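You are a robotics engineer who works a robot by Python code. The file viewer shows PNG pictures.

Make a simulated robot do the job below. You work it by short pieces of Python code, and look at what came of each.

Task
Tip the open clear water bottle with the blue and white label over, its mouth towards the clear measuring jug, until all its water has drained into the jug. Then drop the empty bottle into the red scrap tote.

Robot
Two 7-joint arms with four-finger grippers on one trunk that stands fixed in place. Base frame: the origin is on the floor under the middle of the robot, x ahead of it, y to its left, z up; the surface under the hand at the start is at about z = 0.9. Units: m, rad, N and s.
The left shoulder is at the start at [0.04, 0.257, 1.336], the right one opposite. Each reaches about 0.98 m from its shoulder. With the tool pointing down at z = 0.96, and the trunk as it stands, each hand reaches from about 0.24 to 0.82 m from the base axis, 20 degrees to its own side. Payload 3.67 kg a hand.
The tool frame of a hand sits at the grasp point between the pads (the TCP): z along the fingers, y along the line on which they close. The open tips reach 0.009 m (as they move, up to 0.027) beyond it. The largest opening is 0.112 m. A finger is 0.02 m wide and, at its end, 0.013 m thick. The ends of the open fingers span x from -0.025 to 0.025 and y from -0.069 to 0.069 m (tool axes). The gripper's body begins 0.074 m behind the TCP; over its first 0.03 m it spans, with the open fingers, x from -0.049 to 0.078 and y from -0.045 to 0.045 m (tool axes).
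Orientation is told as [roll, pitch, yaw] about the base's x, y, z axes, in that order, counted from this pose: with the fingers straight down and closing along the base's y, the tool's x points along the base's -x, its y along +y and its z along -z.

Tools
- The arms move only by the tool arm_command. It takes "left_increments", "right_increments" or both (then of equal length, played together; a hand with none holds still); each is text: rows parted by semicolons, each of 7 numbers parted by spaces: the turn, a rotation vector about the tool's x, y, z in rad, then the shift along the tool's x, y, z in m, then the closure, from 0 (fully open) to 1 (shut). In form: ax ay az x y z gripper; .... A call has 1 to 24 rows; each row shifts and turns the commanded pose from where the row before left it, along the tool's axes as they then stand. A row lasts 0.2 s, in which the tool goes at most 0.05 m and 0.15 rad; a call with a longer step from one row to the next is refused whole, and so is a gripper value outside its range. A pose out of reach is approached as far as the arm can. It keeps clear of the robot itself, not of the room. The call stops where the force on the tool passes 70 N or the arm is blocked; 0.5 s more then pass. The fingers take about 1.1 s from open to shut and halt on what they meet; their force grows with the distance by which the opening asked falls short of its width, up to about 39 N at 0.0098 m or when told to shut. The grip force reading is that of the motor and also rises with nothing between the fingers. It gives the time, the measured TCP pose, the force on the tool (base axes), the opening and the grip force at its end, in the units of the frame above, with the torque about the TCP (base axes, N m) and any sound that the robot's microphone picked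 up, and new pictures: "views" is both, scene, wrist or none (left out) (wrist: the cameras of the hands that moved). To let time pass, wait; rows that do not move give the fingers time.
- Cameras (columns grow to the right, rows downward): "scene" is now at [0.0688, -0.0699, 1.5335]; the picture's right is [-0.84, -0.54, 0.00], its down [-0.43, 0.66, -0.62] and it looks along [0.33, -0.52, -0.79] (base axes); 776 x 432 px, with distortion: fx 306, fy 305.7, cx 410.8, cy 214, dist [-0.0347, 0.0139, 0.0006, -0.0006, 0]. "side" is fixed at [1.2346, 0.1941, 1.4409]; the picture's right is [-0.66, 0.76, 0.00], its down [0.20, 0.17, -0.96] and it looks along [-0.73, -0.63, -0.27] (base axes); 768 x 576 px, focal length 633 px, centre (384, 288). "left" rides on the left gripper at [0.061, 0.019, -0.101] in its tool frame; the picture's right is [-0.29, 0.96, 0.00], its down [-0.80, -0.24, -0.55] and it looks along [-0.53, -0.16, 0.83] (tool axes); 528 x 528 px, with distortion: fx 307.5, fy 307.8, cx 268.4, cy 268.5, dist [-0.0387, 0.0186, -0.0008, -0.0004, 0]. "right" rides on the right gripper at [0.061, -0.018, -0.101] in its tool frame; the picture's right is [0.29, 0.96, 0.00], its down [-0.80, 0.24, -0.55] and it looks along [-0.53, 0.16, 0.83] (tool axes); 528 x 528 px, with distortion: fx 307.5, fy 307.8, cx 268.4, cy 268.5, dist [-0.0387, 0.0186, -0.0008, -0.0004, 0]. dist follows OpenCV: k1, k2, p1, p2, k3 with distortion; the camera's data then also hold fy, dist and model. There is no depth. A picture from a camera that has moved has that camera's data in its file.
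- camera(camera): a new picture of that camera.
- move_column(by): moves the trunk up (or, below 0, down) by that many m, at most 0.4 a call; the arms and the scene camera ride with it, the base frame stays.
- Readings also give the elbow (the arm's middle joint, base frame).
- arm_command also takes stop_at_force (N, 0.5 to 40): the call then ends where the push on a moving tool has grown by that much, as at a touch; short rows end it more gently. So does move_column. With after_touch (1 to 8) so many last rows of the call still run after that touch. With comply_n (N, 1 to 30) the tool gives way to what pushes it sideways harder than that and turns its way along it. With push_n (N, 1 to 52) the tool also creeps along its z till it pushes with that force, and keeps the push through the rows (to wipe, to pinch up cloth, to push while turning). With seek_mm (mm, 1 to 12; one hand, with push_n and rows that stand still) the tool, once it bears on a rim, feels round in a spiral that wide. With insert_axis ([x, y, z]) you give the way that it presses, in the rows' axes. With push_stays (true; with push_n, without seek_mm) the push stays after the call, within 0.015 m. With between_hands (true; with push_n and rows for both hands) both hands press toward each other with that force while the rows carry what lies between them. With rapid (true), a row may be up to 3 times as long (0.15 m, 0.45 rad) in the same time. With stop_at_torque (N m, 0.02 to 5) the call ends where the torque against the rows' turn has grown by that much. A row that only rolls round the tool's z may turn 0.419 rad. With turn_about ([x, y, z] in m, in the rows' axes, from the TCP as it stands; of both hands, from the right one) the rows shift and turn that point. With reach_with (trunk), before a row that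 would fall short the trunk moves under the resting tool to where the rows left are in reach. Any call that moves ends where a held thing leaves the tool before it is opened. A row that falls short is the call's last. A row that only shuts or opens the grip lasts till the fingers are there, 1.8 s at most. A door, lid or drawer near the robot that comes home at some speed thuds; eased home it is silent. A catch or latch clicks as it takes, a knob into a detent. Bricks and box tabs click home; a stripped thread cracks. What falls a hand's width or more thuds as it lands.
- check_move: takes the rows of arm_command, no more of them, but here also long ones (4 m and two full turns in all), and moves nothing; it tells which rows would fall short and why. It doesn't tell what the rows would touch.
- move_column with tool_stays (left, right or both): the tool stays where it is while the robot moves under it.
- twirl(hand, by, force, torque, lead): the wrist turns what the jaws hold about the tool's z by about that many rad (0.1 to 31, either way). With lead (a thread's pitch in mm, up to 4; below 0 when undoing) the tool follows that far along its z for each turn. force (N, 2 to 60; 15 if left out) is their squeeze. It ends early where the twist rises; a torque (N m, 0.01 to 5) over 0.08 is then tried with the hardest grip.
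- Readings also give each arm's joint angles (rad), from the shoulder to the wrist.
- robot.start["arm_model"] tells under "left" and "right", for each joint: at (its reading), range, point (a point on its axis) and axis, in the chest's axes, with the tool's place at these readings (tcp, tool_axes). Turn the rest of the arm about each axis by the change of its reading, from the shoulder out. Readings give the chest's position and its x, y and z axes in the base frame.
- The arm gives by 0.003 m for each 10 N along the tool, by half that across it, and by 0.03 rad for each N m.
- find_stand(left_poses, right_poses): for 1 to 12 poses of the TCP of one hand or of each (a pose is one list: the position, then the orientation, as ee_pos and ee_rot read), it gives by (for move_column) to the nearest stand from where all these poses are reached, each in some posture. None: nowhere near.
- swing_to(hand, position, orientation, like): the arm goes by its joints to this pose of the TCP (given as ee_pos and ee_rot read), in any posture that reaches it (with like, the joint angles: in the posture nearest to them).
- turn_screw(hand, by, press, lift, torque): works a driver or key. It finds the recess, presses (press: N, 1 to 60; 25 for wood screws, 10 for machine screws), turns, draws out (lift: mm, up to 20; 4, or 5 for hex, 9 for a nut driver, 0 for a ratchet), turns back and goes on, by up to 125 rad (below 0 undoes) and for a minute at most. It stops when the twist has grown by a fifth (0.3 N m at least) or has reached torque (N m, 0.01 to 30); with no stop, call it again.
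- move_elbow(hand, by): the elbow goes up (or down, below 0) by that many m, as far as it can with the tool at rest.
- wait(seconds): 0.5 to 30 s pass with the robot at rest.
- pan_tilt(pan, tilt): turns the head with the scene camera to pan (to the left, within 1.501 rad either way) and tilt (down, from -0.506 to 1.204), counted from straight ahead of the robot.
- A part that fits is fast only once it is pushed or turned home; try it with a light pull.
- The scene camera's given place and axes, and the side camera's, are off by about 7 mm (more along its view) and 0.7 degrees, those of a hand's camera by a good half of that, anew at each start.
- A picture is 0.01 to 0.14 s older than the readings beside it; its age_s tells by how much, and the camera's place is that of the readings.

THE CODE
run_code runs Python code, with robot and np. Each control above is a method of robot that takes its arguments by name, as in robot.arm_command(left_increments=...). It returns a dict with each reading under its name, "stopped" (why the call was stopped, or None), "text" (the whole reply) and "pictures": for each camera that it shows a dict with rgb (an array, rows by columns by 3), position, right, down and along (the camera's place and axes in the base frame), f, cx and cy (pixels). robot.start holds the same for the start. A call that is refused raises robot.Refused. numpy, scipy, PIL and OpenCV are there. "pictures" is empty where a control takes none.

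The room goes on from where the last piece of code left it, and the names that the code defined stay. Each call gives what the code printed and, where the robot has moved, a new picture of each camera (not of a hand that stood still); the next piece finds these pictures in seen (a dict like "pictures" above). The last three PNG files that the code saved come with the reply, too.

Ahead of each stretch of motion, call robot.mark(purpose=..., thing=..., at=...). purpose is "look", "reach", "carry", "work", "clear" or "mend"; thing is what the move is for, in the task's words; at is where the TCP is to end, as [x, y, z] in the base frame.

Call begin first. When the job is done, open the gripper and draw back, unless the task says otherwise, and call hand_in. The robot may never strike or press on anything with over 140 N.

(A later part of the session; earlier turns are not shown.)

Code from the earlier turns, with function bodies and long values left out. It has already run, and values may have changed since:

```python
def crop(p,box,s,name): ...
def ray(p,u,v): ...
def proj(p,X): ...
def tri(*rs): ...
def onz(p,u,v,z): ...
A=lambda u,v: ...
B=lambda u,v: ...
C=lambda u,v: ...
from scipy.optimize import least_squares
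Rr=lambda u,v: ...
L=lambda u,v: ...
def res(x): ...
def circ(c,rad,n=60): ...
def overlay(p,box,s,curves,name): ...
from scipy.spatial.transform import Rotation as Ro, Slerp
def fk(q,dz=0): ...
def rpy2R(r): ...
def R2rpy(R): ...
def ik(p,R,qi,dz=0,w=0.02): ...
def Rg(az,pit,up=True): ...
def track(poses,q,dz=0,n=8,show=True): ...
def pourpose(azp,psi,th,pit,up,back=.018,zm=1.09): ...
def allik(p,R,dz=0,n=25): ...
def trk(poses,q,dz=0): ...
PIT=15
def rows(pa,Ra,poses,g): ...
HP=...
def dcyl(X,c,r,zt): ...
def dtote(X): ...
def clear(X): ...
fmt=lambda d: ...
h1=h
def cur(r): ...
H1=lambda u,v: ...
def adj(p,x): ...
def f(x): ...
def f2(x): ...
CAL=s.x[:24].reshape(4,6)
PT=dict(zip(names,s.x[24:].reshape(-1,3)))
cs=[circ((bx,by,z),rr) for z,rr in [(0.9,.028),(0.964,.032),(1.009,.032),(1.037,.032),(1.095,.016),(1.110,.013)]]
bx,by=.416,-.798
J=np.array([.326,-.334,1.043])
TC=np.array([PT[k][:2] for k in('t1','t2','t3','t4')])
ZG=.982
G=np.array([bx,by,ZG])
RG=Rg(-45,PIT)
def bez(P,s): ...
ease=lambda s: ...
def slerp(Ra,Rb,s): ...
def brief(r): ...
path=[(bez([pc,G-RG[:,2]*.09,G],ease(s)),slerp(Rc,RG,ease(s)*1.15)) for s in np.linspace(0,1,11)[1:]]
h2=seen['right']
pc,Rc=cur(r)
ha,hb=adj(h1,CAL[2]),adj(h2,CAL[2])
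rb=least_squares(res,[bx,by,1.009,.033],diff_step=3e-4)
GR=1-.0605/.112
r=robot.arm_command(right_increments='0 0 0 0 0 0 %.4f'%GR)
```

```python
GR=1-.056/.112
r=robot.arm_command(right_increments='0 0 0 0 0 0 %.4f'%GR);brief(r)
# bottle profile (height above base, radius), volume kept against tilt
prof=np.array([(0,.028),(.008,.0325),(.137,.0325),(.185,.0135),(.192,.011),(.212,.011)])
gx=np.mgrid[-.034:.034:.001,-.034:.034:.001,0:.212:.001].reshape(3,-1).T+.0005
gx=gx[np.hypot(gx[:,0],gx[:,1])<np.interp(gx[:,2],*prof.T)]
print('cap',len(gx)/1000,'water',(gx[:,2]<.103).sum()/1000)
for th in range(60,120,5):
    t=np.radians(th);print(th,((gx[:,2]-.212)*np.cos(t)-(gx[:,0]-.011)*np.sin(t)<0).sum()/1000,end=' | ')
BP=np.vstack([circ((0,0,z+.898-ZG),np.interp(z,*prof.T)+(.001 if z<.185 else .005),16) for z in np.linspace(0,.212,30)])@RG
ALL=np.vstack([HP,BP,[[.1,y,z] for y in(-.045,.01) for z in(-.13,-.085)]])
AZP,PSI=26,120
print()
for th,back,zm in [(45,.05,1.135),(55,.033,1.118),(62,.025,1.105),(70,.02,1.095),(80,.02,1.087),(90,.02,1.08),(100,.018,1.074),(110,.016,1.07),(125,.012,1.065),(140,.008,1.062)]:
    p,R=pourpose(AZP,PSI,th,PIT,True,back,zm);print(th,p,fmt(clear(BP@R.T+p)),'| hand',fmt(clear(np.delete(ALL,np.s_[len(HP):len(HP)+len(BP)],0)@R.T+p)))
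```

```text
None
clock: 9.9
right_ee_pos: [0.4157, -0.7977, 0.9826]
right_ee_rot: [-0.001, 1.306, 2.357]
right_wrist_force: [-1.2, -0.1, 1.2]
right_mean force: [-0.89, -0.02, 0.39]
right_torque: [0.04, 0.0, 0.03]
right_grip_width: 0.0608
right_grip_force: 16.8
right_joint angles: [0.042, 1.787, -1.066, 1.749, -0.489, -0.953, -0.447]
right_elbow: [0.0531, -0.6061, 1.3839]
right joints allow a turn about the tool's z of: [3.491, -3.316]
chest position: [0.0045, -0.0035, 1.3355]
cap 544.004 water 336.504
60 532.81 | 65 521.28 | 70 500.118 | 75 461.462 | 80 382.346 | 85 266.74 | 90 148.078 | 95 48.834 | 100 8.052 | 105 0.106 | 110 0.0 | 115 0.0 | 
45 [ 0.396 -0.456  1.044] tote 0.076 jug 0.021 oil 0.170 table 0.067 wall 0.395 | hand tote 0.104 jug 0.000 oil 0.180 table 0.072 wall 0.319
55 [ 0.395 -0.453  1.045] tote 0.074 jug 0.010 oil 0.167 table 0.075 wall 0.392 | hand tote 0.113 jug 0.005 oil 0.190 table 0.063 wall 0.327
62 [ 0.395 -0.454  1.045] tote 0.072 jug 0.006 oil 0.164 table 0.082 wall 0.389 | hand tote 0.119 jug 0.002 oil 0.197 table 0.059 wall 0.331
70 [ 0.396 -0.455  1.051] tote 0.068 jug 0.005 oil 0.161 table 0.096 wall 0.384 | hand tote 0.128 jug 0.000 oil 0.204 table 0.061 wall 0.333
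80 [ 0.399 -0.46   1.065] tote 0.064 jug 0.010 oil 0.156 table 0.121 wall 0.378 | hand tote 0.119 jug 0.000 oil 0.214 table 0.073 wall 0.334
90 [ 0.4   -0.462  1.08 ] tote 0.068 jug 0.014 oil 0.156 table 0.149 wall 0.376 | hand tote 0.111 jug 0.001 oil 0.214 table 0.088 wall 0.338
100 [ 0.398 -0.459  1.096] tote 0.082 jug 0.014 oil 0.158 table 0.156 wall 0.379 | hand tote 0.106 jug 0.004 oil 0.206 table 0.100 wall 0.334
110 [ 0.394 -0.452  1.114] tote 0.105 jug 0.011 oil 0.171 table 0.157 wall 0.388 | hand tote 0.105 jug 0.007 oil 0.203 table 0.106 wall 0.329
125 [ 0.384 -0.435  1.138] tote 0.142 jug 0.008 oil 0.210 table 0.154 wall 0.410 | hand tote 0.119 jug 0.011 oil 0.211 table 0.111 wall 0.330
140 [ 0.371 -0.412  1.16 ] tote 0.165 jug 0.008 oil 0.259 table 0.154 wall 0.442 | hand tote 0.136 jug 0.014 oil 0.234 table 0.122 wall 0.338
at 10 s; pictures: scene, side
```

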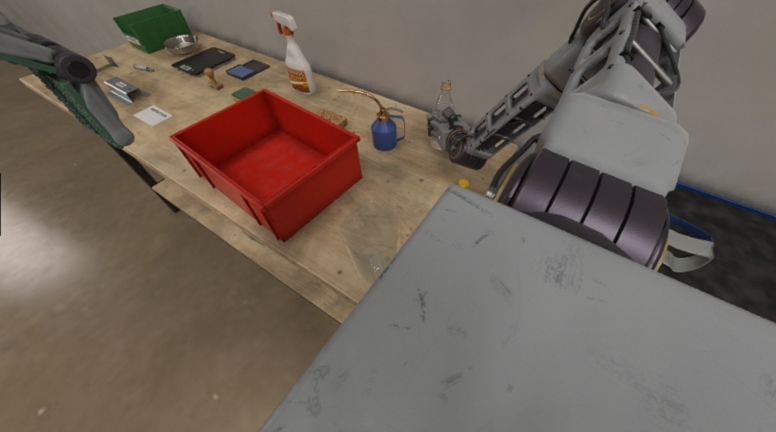

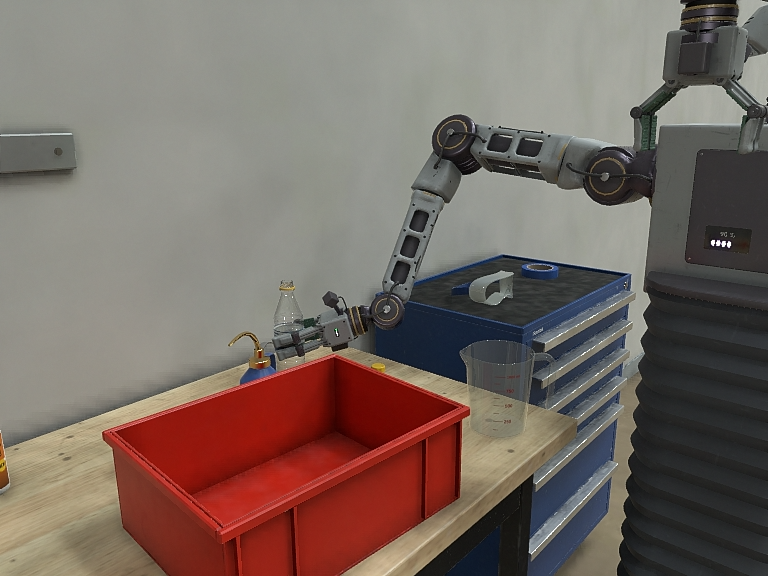

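```python
from scipy.interpolate import PchipInterpolator as PC
pc,Rc=cur(r);qc=np.array(r['right_joint angles'])
HP2=np.array([[x,y,z] for x in(-.025,.025) for y in(-.05,.05) for z in(.025,-.02,-.05)]+[[x,y,z] for x in(-.05,0,.078) for y in(-.045,0,.045) for z in(-.074,-.11,-.15)]+[[x,y,z] for x in(-.05,.05) for y in(-.05,.05) for z in(-.19,-.27)]+[[.1,y,z] for y in(-.045,.01) for z in(-.13,-.095)])
AZP,PSI=40,124
tab=np.array([(45,.05,1.155),(60,.028,1.124),(70,.022,1.106),(80,.02,1.093),(90,.02,1.085),(100,.018,1.08),(110,.015,1.076),(125,.011,1.073),(140,.008,1.072)])
pf=PC(tab[:,0],tab[:,1:])
def pp(th): return pourpose(AZP,PSI,th,PIT,True,*pf(th))
pe,Re=pp(60)
carry=[]
for s in np.linspace(0,1,23)[1:]:
    e=ease(s)
    p=bez([pc,pc+[0,0,.11],np.array([.39,-.62,1.075]),pe],e)
    th=60*ease(np.clip((s-.35)/.65,0,1))
    carry.append((p,pourpose(-45+(AZP+45)*ease(np.clip((s-.1)/.85,0,1)),PSI,th,PIT,True)[1]))
pour=[pp(t) for t in (70,80,90,100,110,125,135)]
Q,E=trk(carry+pour,qc)
for (p,R),q in zip(carry+pour,Q): print(p,np.array(list(clear(BP@R.T+p).values())),np.array(list(clear(HP2@R.T+p).values())),q)
print(E,robot.check_move(right_increments=rows(pc,Rc,carry[1::2]+pour,GR))['text'])
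```

```text
[ 0.416 -0.798  0.985] [0.241 0.379 0.087 0.003 0.094] [0.211 0.185 0.069 0.056 0.07 ] [ 0.043  1.776 -1.059  1.73  -0.489 -0.94  -0.454]
[ 0.416 -0.797  0.99 ] [0.241 0.379 0.087 0.008 0.094] [0.21  0.184 0.069 0.061 0.071] [ 0.045  1.791 -1.06   1.742 -0.482 -0.939 -0.453]
[ 0.416 -0.796  0.998] [0.24  0.378 0.086 0.016 0.095] [0.21  0.185 0.068 0.07  0.072] [ 0.047  1.815 -1.063  1.761 -0.483 -0.934 -0.445]
[ 0.415 -0.794  1.009] [0.238 0.375 0.085 0.027 0.098] [0.209 0.19  0.066 0.08  0.074] [ 0.049  1.85  -1.075  1.782 -0.514 -0.92  -0.413]
[ 0.415 -0.789  1.02 ] [0.234 0.37  0.082 0.038 0.103] [0.208 0.197 0.062 0.091 0.078] [ 0.052  1.892 -1.095  1.806 -0.577 -0.9   -0.359]
[ 0.414 -0.781  1.031] [0.227 0.362 0.078 0.049 0.11 ] [0.206 0.208 0.058 0.102 0.085] [ 0.056  1.936 -1.12   1.83  -0.671 -0.881 -0.287]
[ 0.412 -0.77   1.041] [0.217 0.351 0.074 0.059 0.122] [0.2   0.221 0.056 0.113 0.097] [ 0.06   1.979 -1.148  1.853 -0.79  -0.868 -0.201]
[ 0.411 -0.755  1.051] [0.205 0.336 0.069 0.069 0.137] [0.188 0.235 0.057 0.122 0.112] [ 0.06   2.018 -1.175  1.874 -0.93  -0.868 -0.109]
[ 0.409 -0.736  1.058] [0.19  0.317 0.066 0.076 0.155] [0.171 0.242 0.065 0.129 0.132] [ 0.053  2.043 -1.198  1.891 -1.074 -0.903 -0.039]
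[ 0.407 -0.713  1.064] [0.172 0.295 0.062 0.08  0.174] [0.151 0.243 0.079 0.13  0.157] [ 0.041  2.054 -1.215  1.904 -1.208 -0.967 -0.012]
[ 0.405 -0.687  1.068] [0.154 0.27  0.063 0.083 0.196] [0.133 0.239 0.092 0.129 0.183] [ 0.027  2.054 -1.226  1.915 -1.327 -1.039 -0.032]
[ 0.403 -0.66   1.07 ] [0.135 0.24  0.067 0.084 0.219] [0.119 0.217 0.084 0.125 0.211] [ 0.013  2.048 -1.229  1.925 -1.434 -1.104 -0.091]
[ 0.401 -0.63   1.071] [0.118 0.208 0.076 0.084 0.243] [0.112 0.19  0.085 0.121 0.213] [-0.001  2.042 -1.224  1.939 -1.531 -1.149 -0.18 ]
[ 0.4   -0.6    1.071] [0.101 0.176 0.088 0.084 0.268] [0.113 0.162 0.097 0.116 0.215] [-0.012  2.039 -1.211  1.959 -1.616 -1.17  -0.29 ]
[ 0.4   -0.57   1.069] [0.087 0.143 0.099 0.085 0.292] [0.116 0.13  0.107 0.113 0.221] [-0.021  2.041 -1.193  1.987 -1.686 -1.165 -0.413]
[ 0.4   -0.542  1.068] [0.074 0.112 0.11  0.085 0.316] [0.099 0.102 0.122 0.112 0.232] [-0.027  2.048 -1.172  2.023 -1.738 -1.137 -0.542]
[ 0.4   -0.516  1.066] [0.067 0.084 0.122 0.087 0.337] [0.089 0.078 0.141 0.112 0.246] [-0.03   2.059 -1.151  2.066 -1.768 -1.093 -0.672]
[ 0.401 -0.494  1.064] [0.065 0.059 0.135 0.089 0.357] [0.088 0.058 0.16  0.108 0.263] [-0.028  2.069 -1.132  2.11  -1.776 -1.042 -0.797]
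[ 0.402 -0.475  1.062] [0.063 0.04  0.146 0.091 0.373] [0.089 0.044 0.177 0.105 0.28 ] [-0.022  2.075 -1.117  2.15  -1.768 -0.995 -0.914]
[ 0.403 -0.461  1.061] [0.062 0.027 0.155 0.093 0.385] [0.09  0.035 0.19  0.103 0.295] [-0.015  2.075 -1.107  2.183 -1.749 -0.959 -1.013]
[ 0.403 -0.452  1.06 ] [0.061 0.019 0.161 0.095 0.393] [0.09  0.03  0.199 0.102 0.306] [-0.008  2.069 -1.105  2.204 -1.727 -0.944 -1.087]
[ 0.404 -0.449  1.06 ] [0.061 0.017 0.163 0.095 0.395] [0.091 0.028 0.202 0.102 0.31 ] [-0.005  2.064 -1.106  2.211 -1.718 -0.941 -1.115]
[ 0.406 -0.452  1.062] [0.056 0.012 0.158 0.107 0.39 ] [0.097 0.016 0.205 0.105 0.318] [ 0.013  2.045 -1.125  2.212 -1.683 -0.968 -1.323]
[ 0.408 -0.455  1.071] [0.053 0.014 0.156 0.127 0.385] [0.103 0.013 0.21  0.117 0.327] [ 0.033  2.041 -1.142  2.219 -1.657 -1.003 -1.513]
[ 0.409 -0.457  1.085] [0.059 0.017 0.157 0.154 0.383] [0.096 0.015 0.211 0.134 0.331] [ 0.055  2.053 -1.157  2.234 -1.638 -1.042 -1.692]
[ 0.407 -0.453  1.102] [0.076 0.02  0.159 0.163 0.386] [0.094 0.017 0.206 0.146 0.331] [ 0.076  2.073 -1.175  2.264 -1.624 -1.087 -1.873]
[ 0.402 -0.446  1.12 ] [0.101 0.017 0.173 0.163 0.395] [0.101 0.018 0.208 0.145 0.335] [ 0.097  2.095 -1.194  2.302 -1.62  -1.135 -2.055]
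[ 0.391 -0.43   1.146] [0.142 0.016 0.214 0.162 0.417] [0.124 0.02  0.225 0.146 0.344] [ 0.125  2.13  -1.223  2.364 -1.632 -1.207 -2.327]
[ 0.382 -0.416  1.163] [0.16  0.017 0.246 0.163 0.436] [0.137 0.022 0.245 0.148 0.354] [ 0.141  2.15  -1.243  2.407 -1.653 -1.253 -2.509]
8.296099610169446e-06 every row is in reach
at 10 s; pictures: scene, side
```

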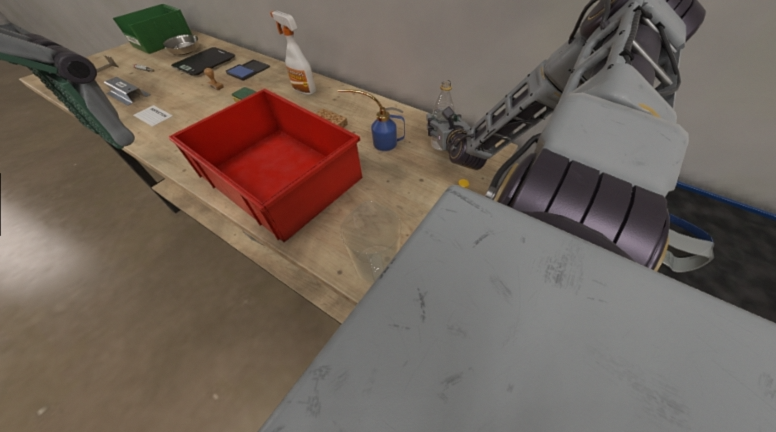

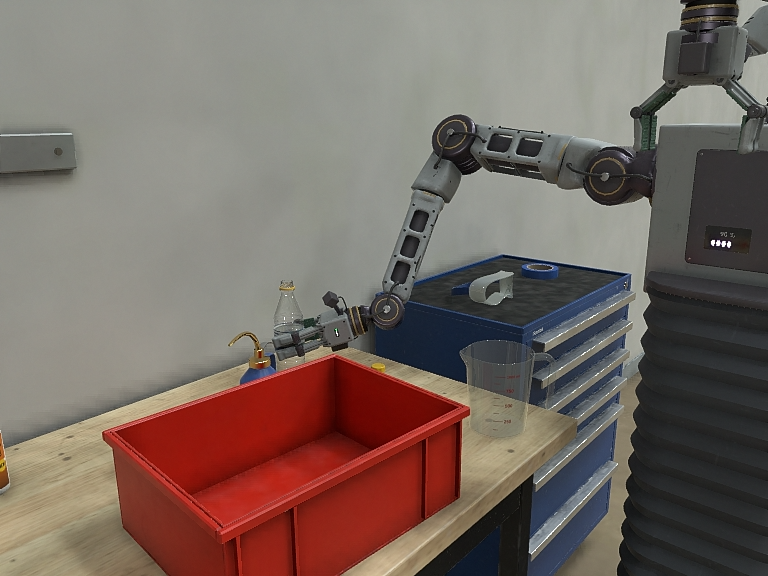

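```python
pe,Re=pp(50)
carry=[]
for s in np.linspace(0,1,25)[1:]:
    p=bez([pc,pc+[0,0,.11],np.array([.39,-.62,1.075]),pe],ease(s))
    th=50*ease(np.clip((s-.35)/.65,0,1))
    carry.append((p,pourpose(-45+(AZP+45)*ease(np.clip((s-.1)/.85,0,1)),PSI,th,PIT,True)[1]))
robot.mark(purpose='carry',thing='open clear water bottle with the blue and white label',at=pe.tolist())
r=robot.arm_command(right_increments=rows(G,RG,carry,GR));brief(r);print(pe,R2rpy(Re))
```

```text
None
clock: 15.0
right_ee_pos: [0.4037, -0.4502, 1.065]
right_ee_rot: [1.26, 0.647, -1.309]
right_wrist_force: [0.2, 0.0, -3.1]
right_torque: [0.08, 0.04, 0.0]
right_grip_width: 0.0608
right_grip_force: 17.8
right_joint angles: [-0.014, 2.11, -1.093, 2.222, -1.759, -0.929, -0.887]
right_elbow: [0.0584, -0.5719, 1.4929]
right joints allow a turn about the tool's z of: [3.84, -2.094]
chest position: [0.0049, -0.002, 1.3361]
[ 0.404 -0.449  1.062] [ 1.261  0.644 -1.305]
at 15 s; pictures: scene, right, side
```

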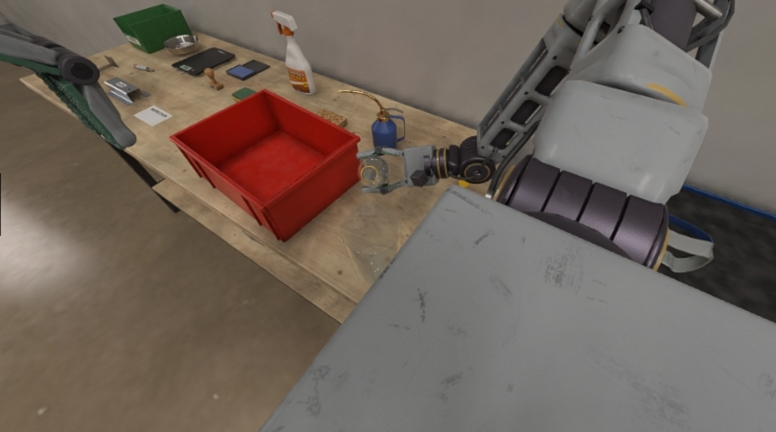

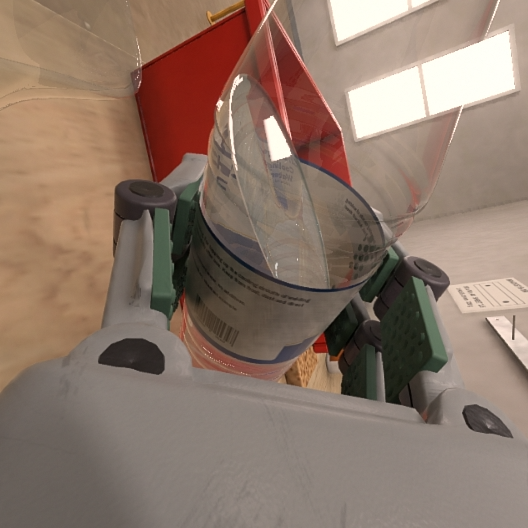

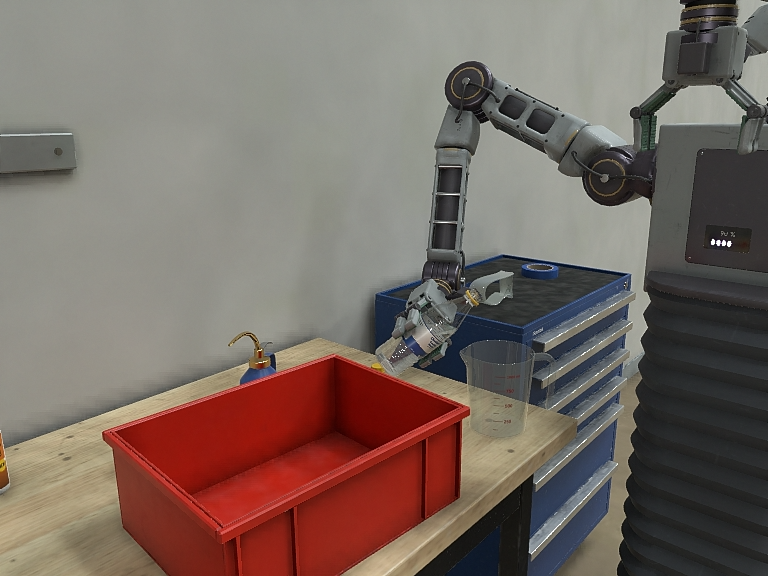

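```python
pc,Rc=cur(r)
def bcs(p,R): return [circ((0,0,z-ZG),rr)@RG@R.T+p for z,rr in [(0.9,.028),(1.009,.0325),(1.096,.016),(1.110,.013)]]+[circ(J,.059)]
overlay(adj(seen['side'],CAL[0]),(360,250,570,450),5,bcs(pc,Rc),'a.png')
overlay(adj(seen['scene'],CAL[1]),(320,120,480,290),6,bcs(pc,Rc),'b.png')
```

```text
at 15 s; pictures: a.png, b.png
```

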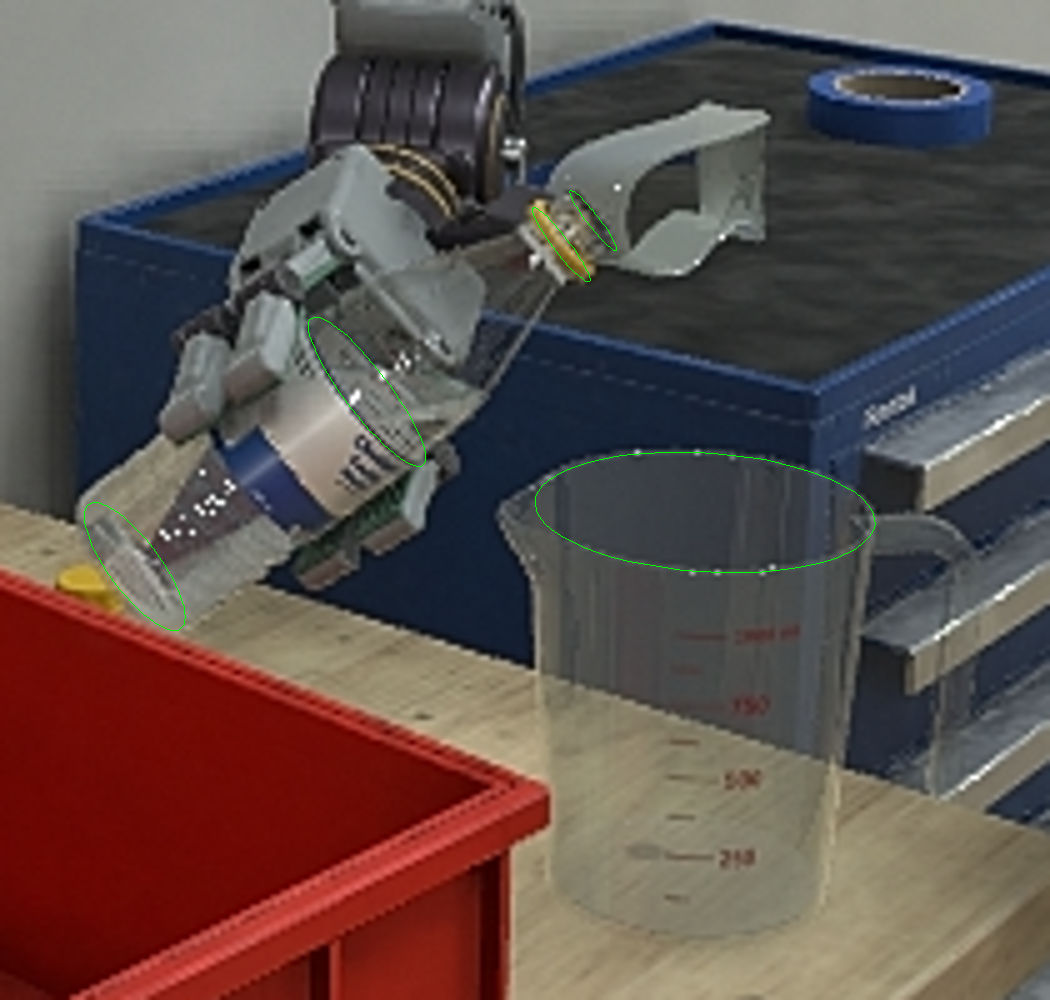

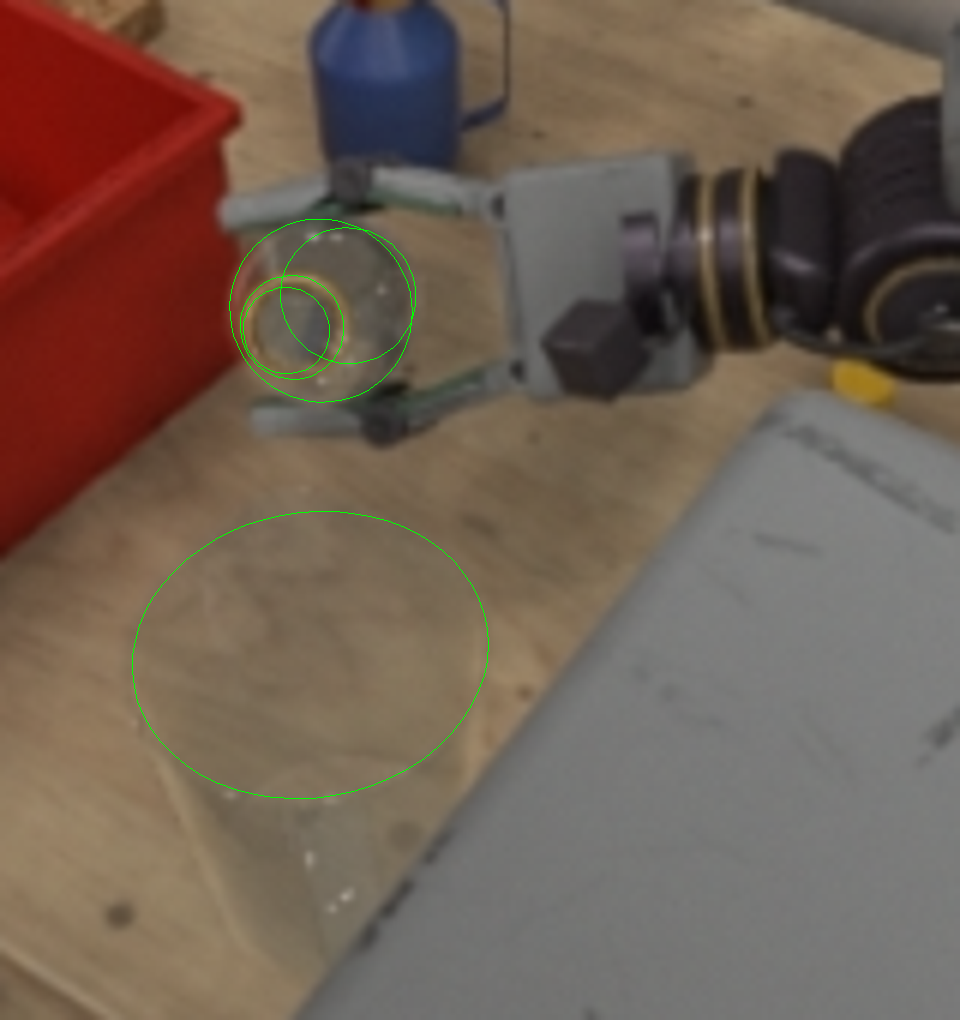

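```python
ths=[52,56,61,66,70,73.5,76,78]+list(np.linspace(79,89,15))
robot.mark(purpose='work',thing='pour the water bottle into the clear measuring jug',at=pp(135)[0].tolist())
r=robot.arm_command(right_increments=rows(pc,Rc,[pp(t) for t in ths],GR),views='both');brief(r);print(pp(89)[0])
print(r['pictures'].keys())
if 'side' in r['pictures']: crop(r['pictures']['side'],(360,250,570,450),5,'a.png')
```

```text
None
clock: 20.1
right_ee_pos: [0.4082, -0.4566, 1.0814]
right_ee_rot: [1.462, -0.007, -1.234]
right_wrist_force: [0.0, -0.7, -2.9]
right_torque: [-0.01, -0.02, -0.02]
right_grip_width: 0.0608
right_grip_force: 17.5
right_joint angles: [0.072, 2.051, -1.176, 2.243, -1.648, -1.035, -1.681]
right_elbow: [0.0444, -0.5855, 1.4712]
right joints allow a turn about the tool's z of: [4.538, -1.222]
chest position: [0.0048, -0.002, 1.3361]
[ 0.409 -0.457  1.083]
dict_keys(['scene', 'right'])
at 21 s; pictures: scene, right, side
```

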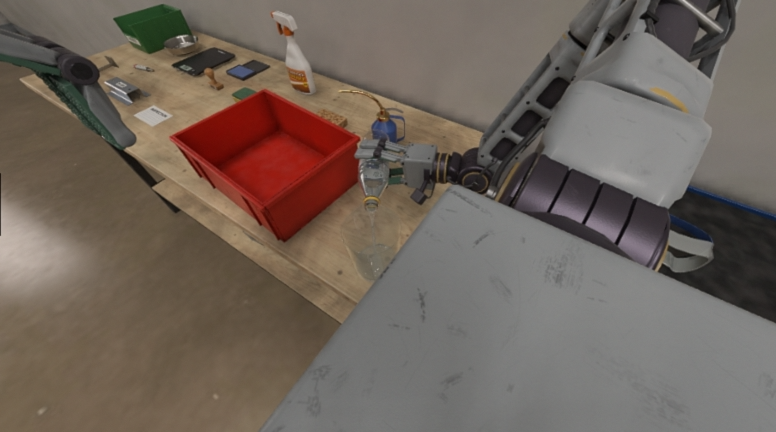

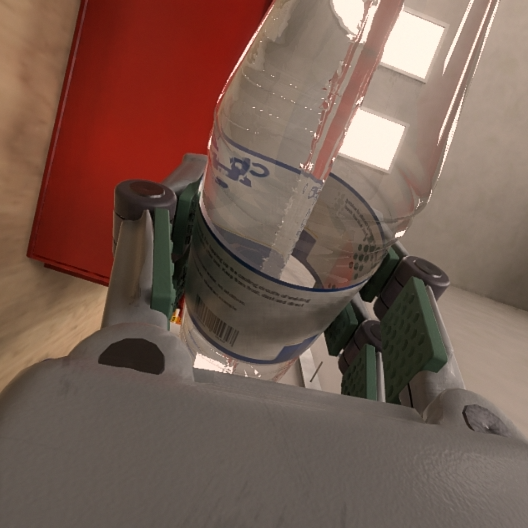

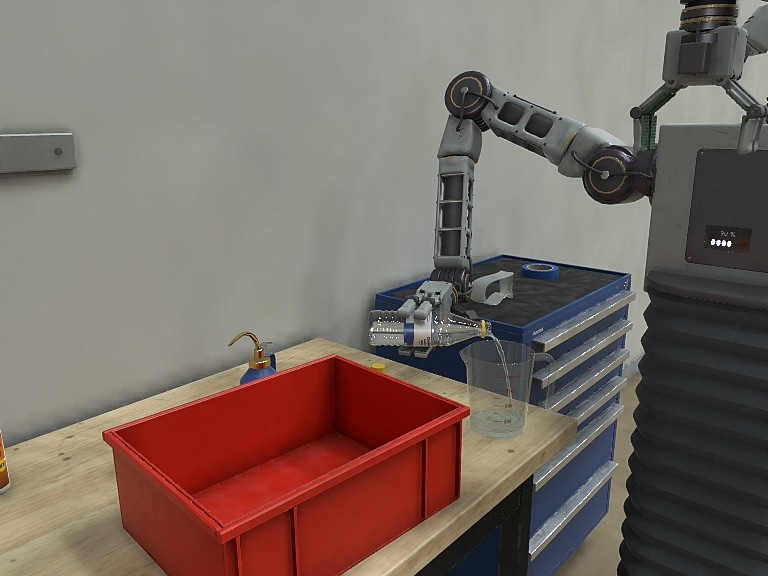

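```python
pc,Rc=pp(89)
r=robot.arm_command(right_increments=rows(pc,Rc,[pp(t) for t in np.linspace(89,100,25)[1:]],GR));brief(r);print(pp(100)[0])
```

```text
None
clock: 30.3
right_ee_pos: [0.4063, -0.4542, 1.0988]
right_ee_rot: [1.517, -0.197, -1.24]
right_wrist_force: [0.6, -0.1, -1.1]
right_torque: [-0.01, 0.01, -0.03]
right_grip_width: 0.0608
right_grip_force: 17.0
right_joint angles: [0.098, 2.07, -1.199, 2.271, -1.637, -1.087, -1.88]
right_elbow: [0.0391, -0.5824, 1.4771]
right joints allow a turn about the tool's z of: [4.887, -1.047]
chest position: [0.0046, -0.0018, 1.3361]
[ 0.407 -0.453  1.102]
at 31 s; pictures: scene, right, side
```

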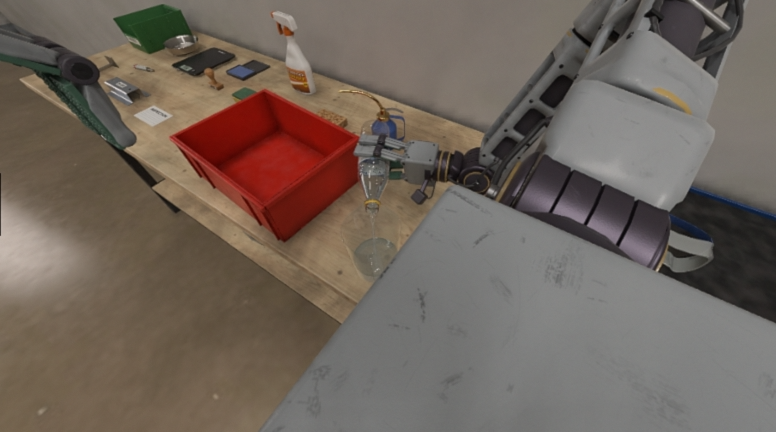

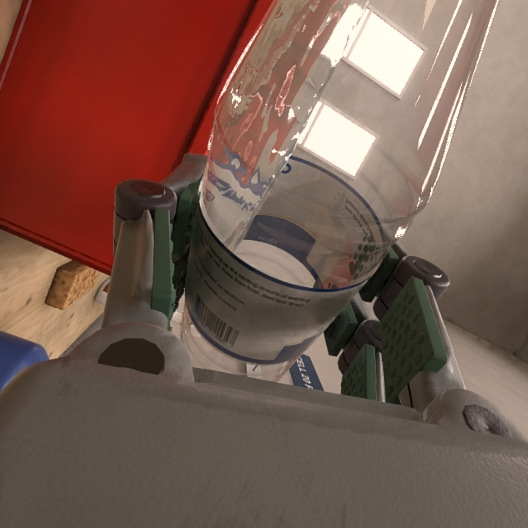

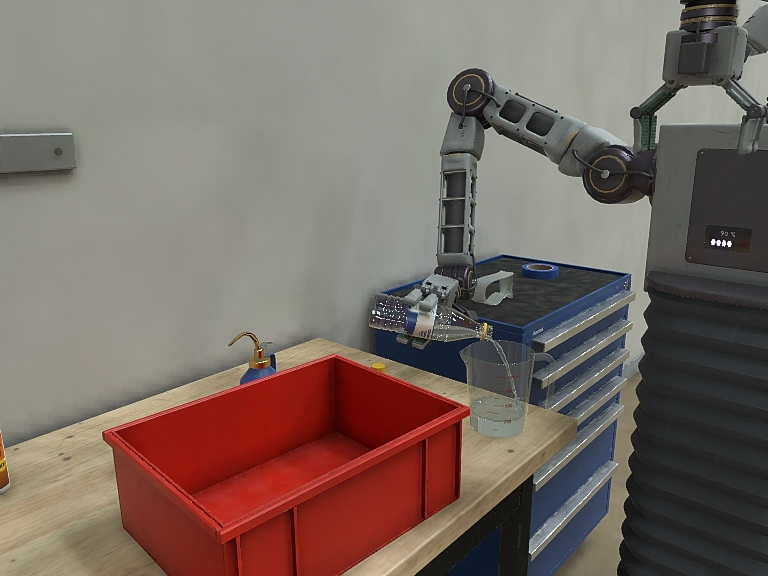

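```python
pc,Rc=cur(r)
r=robot.arm_command(right_increments=rows(pc,Rc,[pp(100+35*(.15*s+.85*ease(s))) for s in np.linspace(0,1,25)[1:]],GR));brief(r);print(pp(135)[0])
r=robot.wait(seconds=2.5);brief(r)
crop(robot.camera(camera='side')['pictures']['side'],(360,230,570,450),5,'a.png')
```

```text
None
clock: 40.5
right_ee_pos: [0.3806, -0.4136, 1.1653]
right_ee_rot: [1.726, -0.774, -1.347]
right_wrist_force: [0.3, -0.1, 0.3]
right_torque: [0.02, -0.03, 0.0]
right_grip_width: 0.0608
right_grip_force: 16.0
right_joint angles: [0.148, 2.171, -1.255, 2.431, -1.651, -1.257, -2.515]
right_elbow: [0.0235, -0.5645, 1.5099]
right joints allow a turn about the tool's z of: [5.411, -0.524]
chest position: [0.0036, -0.0026, 1.3353]
[ 0.382 -0.416  1.163]
None
clock: 43.3
right_ee_pos: [0.3805, -0.4135, 1.1653]
right_ee_rot: [1.725, -0.775, -1.348]
right_wrist_force: [-0.1, 0.1, -0.5]
right_mean force: [-0.09, 0.14, -0.21]
right_torque: [0.04, -0.01, 0.0]
right_grip_width: 0.0608
right_grip_force: 16.5
right_joint angles: [0.15, 2.171, -1.255, 2.433, -1.651, -1.257, -2.515]
right_elbow: [0.0235, -0.5645, 1.5099]
chest position: [0.0036, -0.0026, 1.3353]
at 44 s; pictures: scene, right, side, a.png
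```

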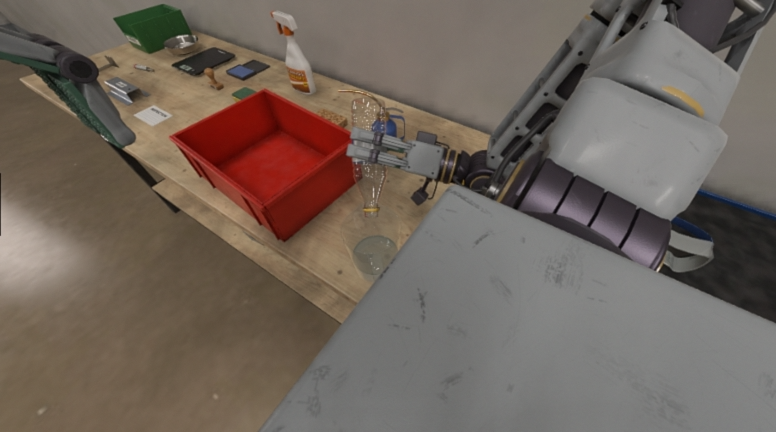

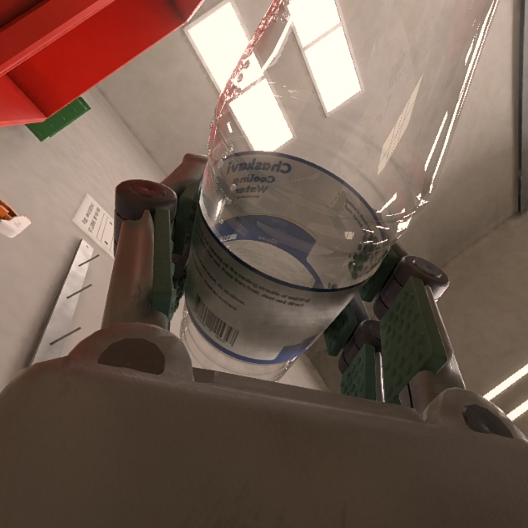

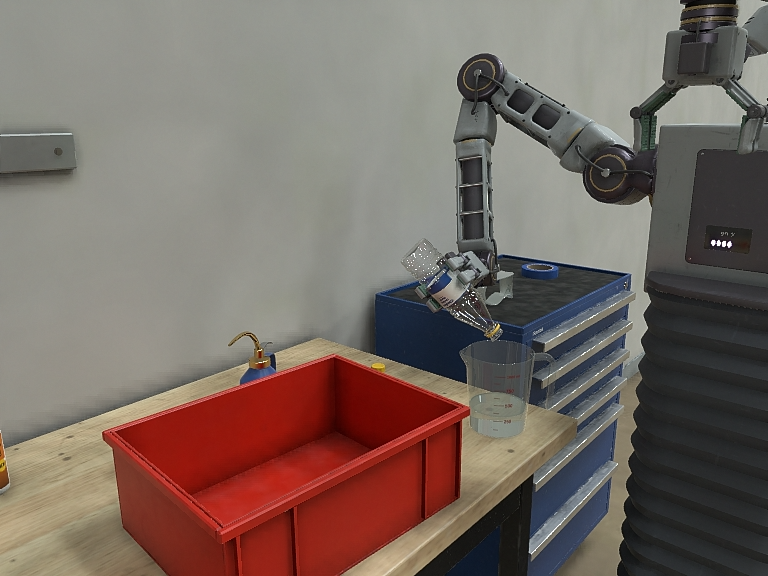

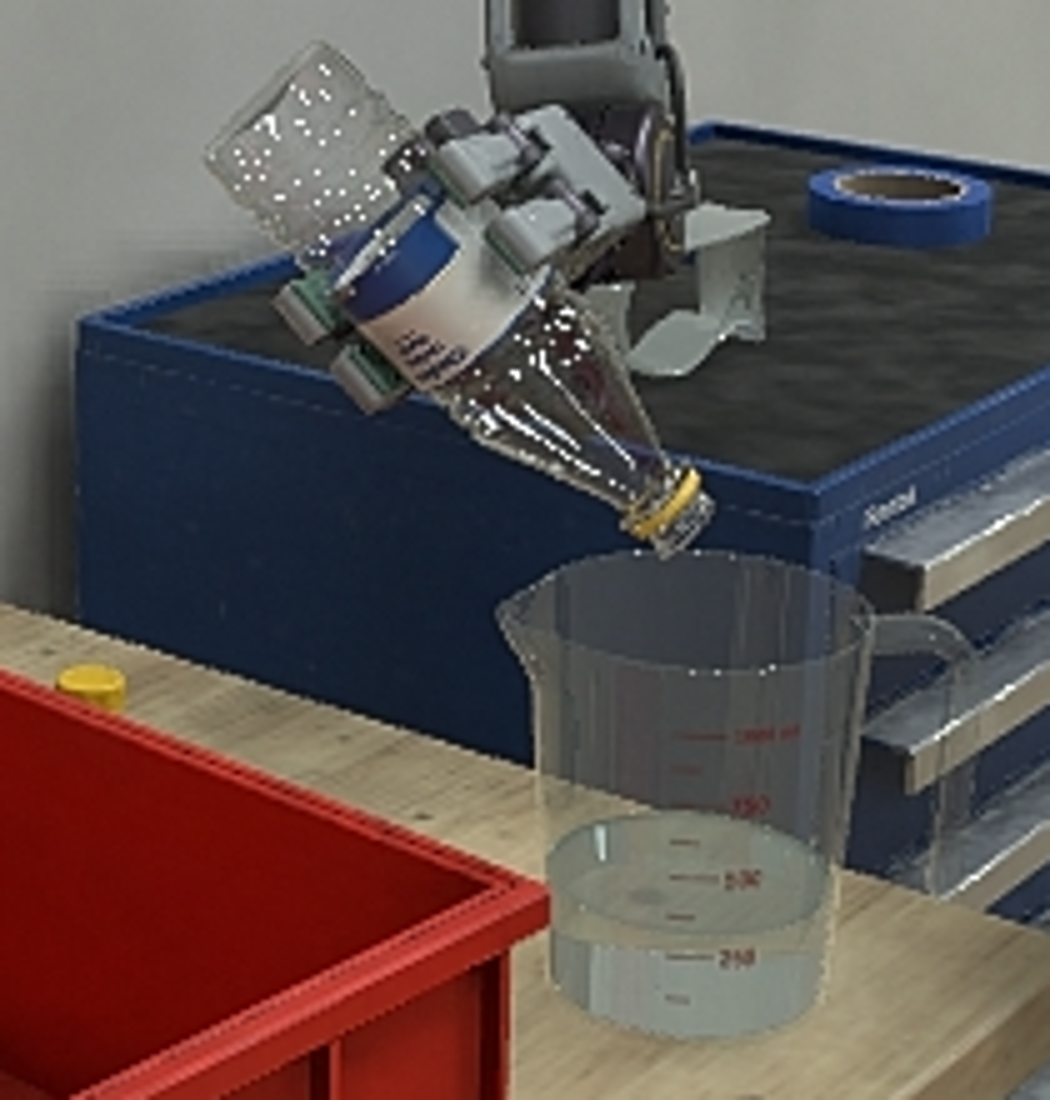

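```python
pc,Rc=cur(r);qc=np.array(r['right_joint angles']);tc=TC.mean(0);print(tc)
def totepath(psi,phi,n=24,zf=.955,th=90):
    Rf=pourpose(psi-90+phi,psi,th,PIT,True)[1]
    d=np.array([np.cos(np.radians(psi)),np.sin(np.radians(psi)),0])
    pfin=np.array([*tc,zf])-.022*d
    return [(bez([pc,pc+[.06,-.02,.05],pfin+[0,0,.27],pfin+[0,0,.2],pfin],ease(s)),slerp(Rc,Rf,ease(min(1,s/.75)))) for s in np.linspace(0,1,n+1)[1:]]
for psi,phi in [(175,90),(150,90),(124,90),(150,70),(124,70),(124,55),(100,70)]:
    path=totepath(psi,phi);Q,E=trk(path,qc)
    print(psi,phi,round(E,4),Q[-1],'maxstep',np.abs(np.diff(Q,axis=0)).max().round(2),np.min([list(clear(BP@R.T+p).values()) for p,R in path],0),np.min([list(clear(np.vstack([HP2])@R.T+p).values()) for p,R in path],0))
    print('   ',robot.check_move(right_increments=rows(pc,Rc,path,GR))['text'])
```

```text
[ 0.737 -0.413]
175 90 0.0885 [-1.122  2.536  0.164  1.365 -2.832 -0.194 -0.814] maxstep 0.63 [0.088 0.021 0.228 0.024 0.439] [0.092 0.023 0.209 0.026 0.346]
    right hand would fall short: row 12, 13, 14, 15, 16, 17 (row 12: joint 2, 5 at its end (1 is at the shoulder); short by 0.034 m and 0.122 rad; another posture of the arm reaches the last pose; with reach_with the robot looks for a place from which the rows are in reach)
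150 90 0.0518 [-1.122  2.536  0.354  1.335 -1.111  0.523 -2.2  ] maxstep 0.23 [0.074 0.021 0.218 0.024 0.434] [0.071 0.022 0.202 0.026 0.357]
    every row is in reach
124 90 0.0548 [-1.122  2.536  0.372  1.337 -1.193  0.615 -1.7  ] maxstep 1.48 [0.046 0.021 0.2   0.024 0.408] [0.056 0.022 0.195 0.026 0.358]
    right hand would fall short: row 5 (row 5: joint 4 at its end (1 is at the shoulder); short by 0.009 m and 0.052 rad; another posture of the arm reaches the last pose; with reach_with the robot looks for a place from which the rows are in reach)
150 70 0.0459 [-1.122  2.536  0.164  1.331 -2.832 -0.265 -0.284] maxstep 0.65 [0.075 0.021 0.215 0.024 0.431] [0.055 0.022 0.181 0.011 0.352]
    every row is in reach
124 70 0.033 [-1.122  2.536  0.28   1.355 -1.03   0.313 -1.737] maxstep 1.05 [0.046 0.021 0.199 0.024 0.408] [0.064 0.022 0.182 0.011 0.358]
    every row is in reach
124 55 0.0245 [-1.122  2.536  0.19   1.393  0.083  0.049 -2.758] maxstep 0.37 [0.046 0.021 0.198 0.024 0.408] [0.047 0.022 0.143 0.003 0.358]
    every row is in reach
100 70 0.0813 [-1.122  2.536  0.197  1.493  0.61  -0.208 -2.972] maxstep 0.42 [0.038 0.022 0.185 0.024 0.402] [0.049 0.021 0.194 0.011 0.359]
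    right hand would fall short: row 5, 6, 12, 13, 14, 15, 16 (row 5: joint 4 at its end (1 is at the shoulder); short by 0.008 m and 0.052 rad; another posture of the arm reaches the last pose; with reach_with the robot looks for a place from which the rows are in reach)
at 44 s; pictures: scene, side
```

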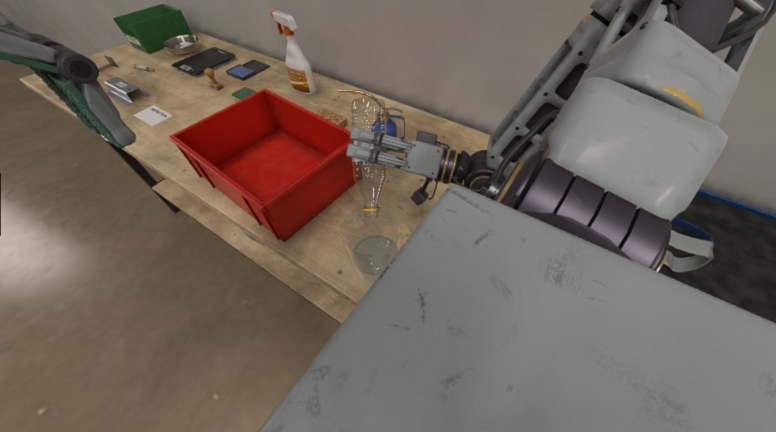

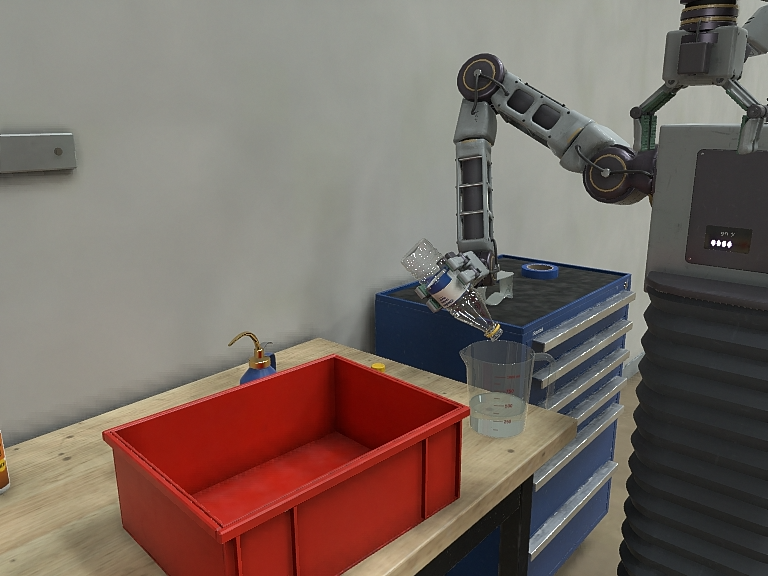

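```python
def totepath2(psi,phi,n=20,zf=1.11):
    Rf=pourpose(psi-90+phi,psi,90,PIT,True)[1]
    d=np.array([np.cos(np.radians(psi)),np.sin(np.radians(psi)),0])
    pfin=np.array([tc[0]-.03,tc[1],zf])-.022*d
    qf,e,er=ik(pfin,Rf,np.array([.3,2.2,-1.1,1.5,-1.4,.9,-2.3]))
    out=[];a0,b0,_=fk(qc)
    for s in np.linspace(0,1,n+1)[1:]:
        e_=.35*s+.65*ease(s)
        a,b,_=fk(qc+(qf-qc)*e_)
        out.append((a+(pc-a0)*(1-e_),Ro.from_matrix(Ro.from_rotvec(Ro.from_matrix(Rc@b0.T).as_rotvec()*(1-e_)).as_matrix()@b).as_matrix()))
    return out,qf
for psi,phi in [(165,85),(150,85),(135,85)]:
    path,qf=totepath2(psi,phi);print(psi,phi,qf,fk(qf)[2][3])
    for p,R in path[::2]+path[-1:]:
        b=R@RG[2];print('  ',p,'tilt %.0f'%np.degrees(np.arccos(b[2])),np.array(list(clear(BP@R.T+p).values()))[:3],np.array(list(clear(HP2@R.T+p).values()))[:3])
    print('   ',robot.check_move(right_increments=rows(pc,Rc,path+[(path[-1][0]-[0,0,.16],path[-1][1])],GR))['text'])
```

```text
165 85 [ 1.3    0.889 -1.171  1.24  -1.862  1.422 -2.564] [ 0.279 -0.511  1.283]
   [ 0.389 -0.415  1.155] tilt 135 [0.149 0.01  0.239] [0.127 0.02  0.24 ]
   [ 0.419 -0.422  1.125] tilt 135 [0.109 0.    0.209] [0.091 0.015 0.214]
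   [ 0.462 -0.431  1.087] tilt 134 [0.05  0.    0.174] [0.039 0.009 0.186]
   [ 0.516 -0.442  1.049] tilt 132 [0.    0.042 0.15 ] [0.001 0.021 0.145]
   [ 0.575 -0.452  1.021] tilt 127 [0.    0.095 0.151] [0.006 0.053 0.115]
   [ 0.632 -0.457  1.008] tilt 120 [0.    0.143 0.168] [0.007 0.102 0.106]
   [ 0.678 -0.456  1.015] tilt 112 [0.022 0.182 0.182] [0.005 0.151 0.131]
   [ 0.709 -0.448  1.038] tilt 104 [0.048 0.206 0.2  ] [0.037 0.191 0.169]
   [ 0.724 -0.435  1.069] tilt 97 [0.061 0.218 0.216] [0.073 0.229 0.196]
   [ 0.728 -0.423  1.099] tilt 92 [0.075 0.223 0.231] [0.09  0.249 0.218]
   [ 0.728 -0.419  1.11 ] tilt 90 [0.082 0.226 0.236] [0.098 0.257 0.225]
    every row is in reach
150 85 [ 1.302  0.884 -1.178  1.258 -1.93   1.452 -2.279] [ 0.28  -0.509  1.283]
   [ 0.389 -0.415  1.155] tilt 135 [0.15  0.01  0.239] [0.127 0.02  0.24 ]
   [ 0.418 -0.42   1.125] tilt 134 [0.109 0.    0.209] [0.092 0.017 0.216]
   [ 0.46  -0.427  1.086] tilt 132 [0.05  0.    0.176] [0.038 0.003 0.19 ]
   [ 0.513 -0.436  1.047] tilt 128 [0.    0.035 0.152] [0.004 0.016 0.149]
   [ 0.572 -0.446  1.017] tilt 122 [0.    0.087 0.152] [0.005 0.047 0.119]
   [ 0.629 -0.453  1.004] tilt 116 [0.    0.137 0.169] [0.009 0.101 0.106]
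   [ 0.676 -0.454  1.011] tilt 108 [0.021 0.178 0.187] [0.002 0.147 0.13 ]
   [ 0.706 -0.448  1.035] tilt 101 [0.049 0.205 0.206] [0.032 0.184 0.171]
   [ 0.722 -0.438  1.068] tilt 96 [0.064 0.219 0.222] [0.067 0.218 0.2  ]
   [ 0.726 -0.428  1.099] tilt 91 [0.08  0.228 0.235] [0.082 0.241 0.219]
   [ 0.726 -0.424  1.11 ] tilt 90 [0.088 0.232 0.24 ] [0.09  0.25  0.224]
    every row is in reach
135 85 [ 1.307  0.87  -1.185  1.261 -1.988  1.499 -2.004] [ 0.284 -0.506  1.283]
   [ 0.389 -0.415  1.155] tilt 134 [0.15  0.01  0.239] [0.128 0.019 0.24 ]
   [ 0.417 -0.418  1.124] tilt 132 [0.108 0.    0.209] [0.092 0.018 0.218]
   [ 0.459 -0.424  1.084] tilt 129 [0.048 0.    0.176] [0.037 0.    0.191]
   [ 0.512 -0.433  1.043] tilt 124 [0.001 0.029 0.153] [0.009 0.015 0.152]
   [ 0.57  -0.442  1.012] tilt 118 [0.    0.081 0.151] [0.005 0.045 0.121]
   [ 0.627 -0.45   0.998] tilt 111 [0.    0.133 0.165] [0.006 0.096 0.105]
   [ 0.673 -0.453  1.005] tilt 104 [0.022 0.177 0.184] [0.001 0.144 0.125]
   [ 0.704 -0.449  1.031] tilt 98 [0.041 0.209 0.202] [0.032 0.177 0.165]
   [ 0.719 -0.441  1.065] tilt 94 [0.049 0.227 0.216] [0.063 0.216 0.195]
   [ 0.723 -0.432  1.098] tilt 91 [0.068 0.239 0.223] [0.078 0.242 0.21 ]
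   [ 0.723 -0.428  1.11 ] tilt 90 [0.075 0.243 0.226] [0.086 0.252 0.212]
    every row is in reach
at 44 s; pictures: scene, side
```

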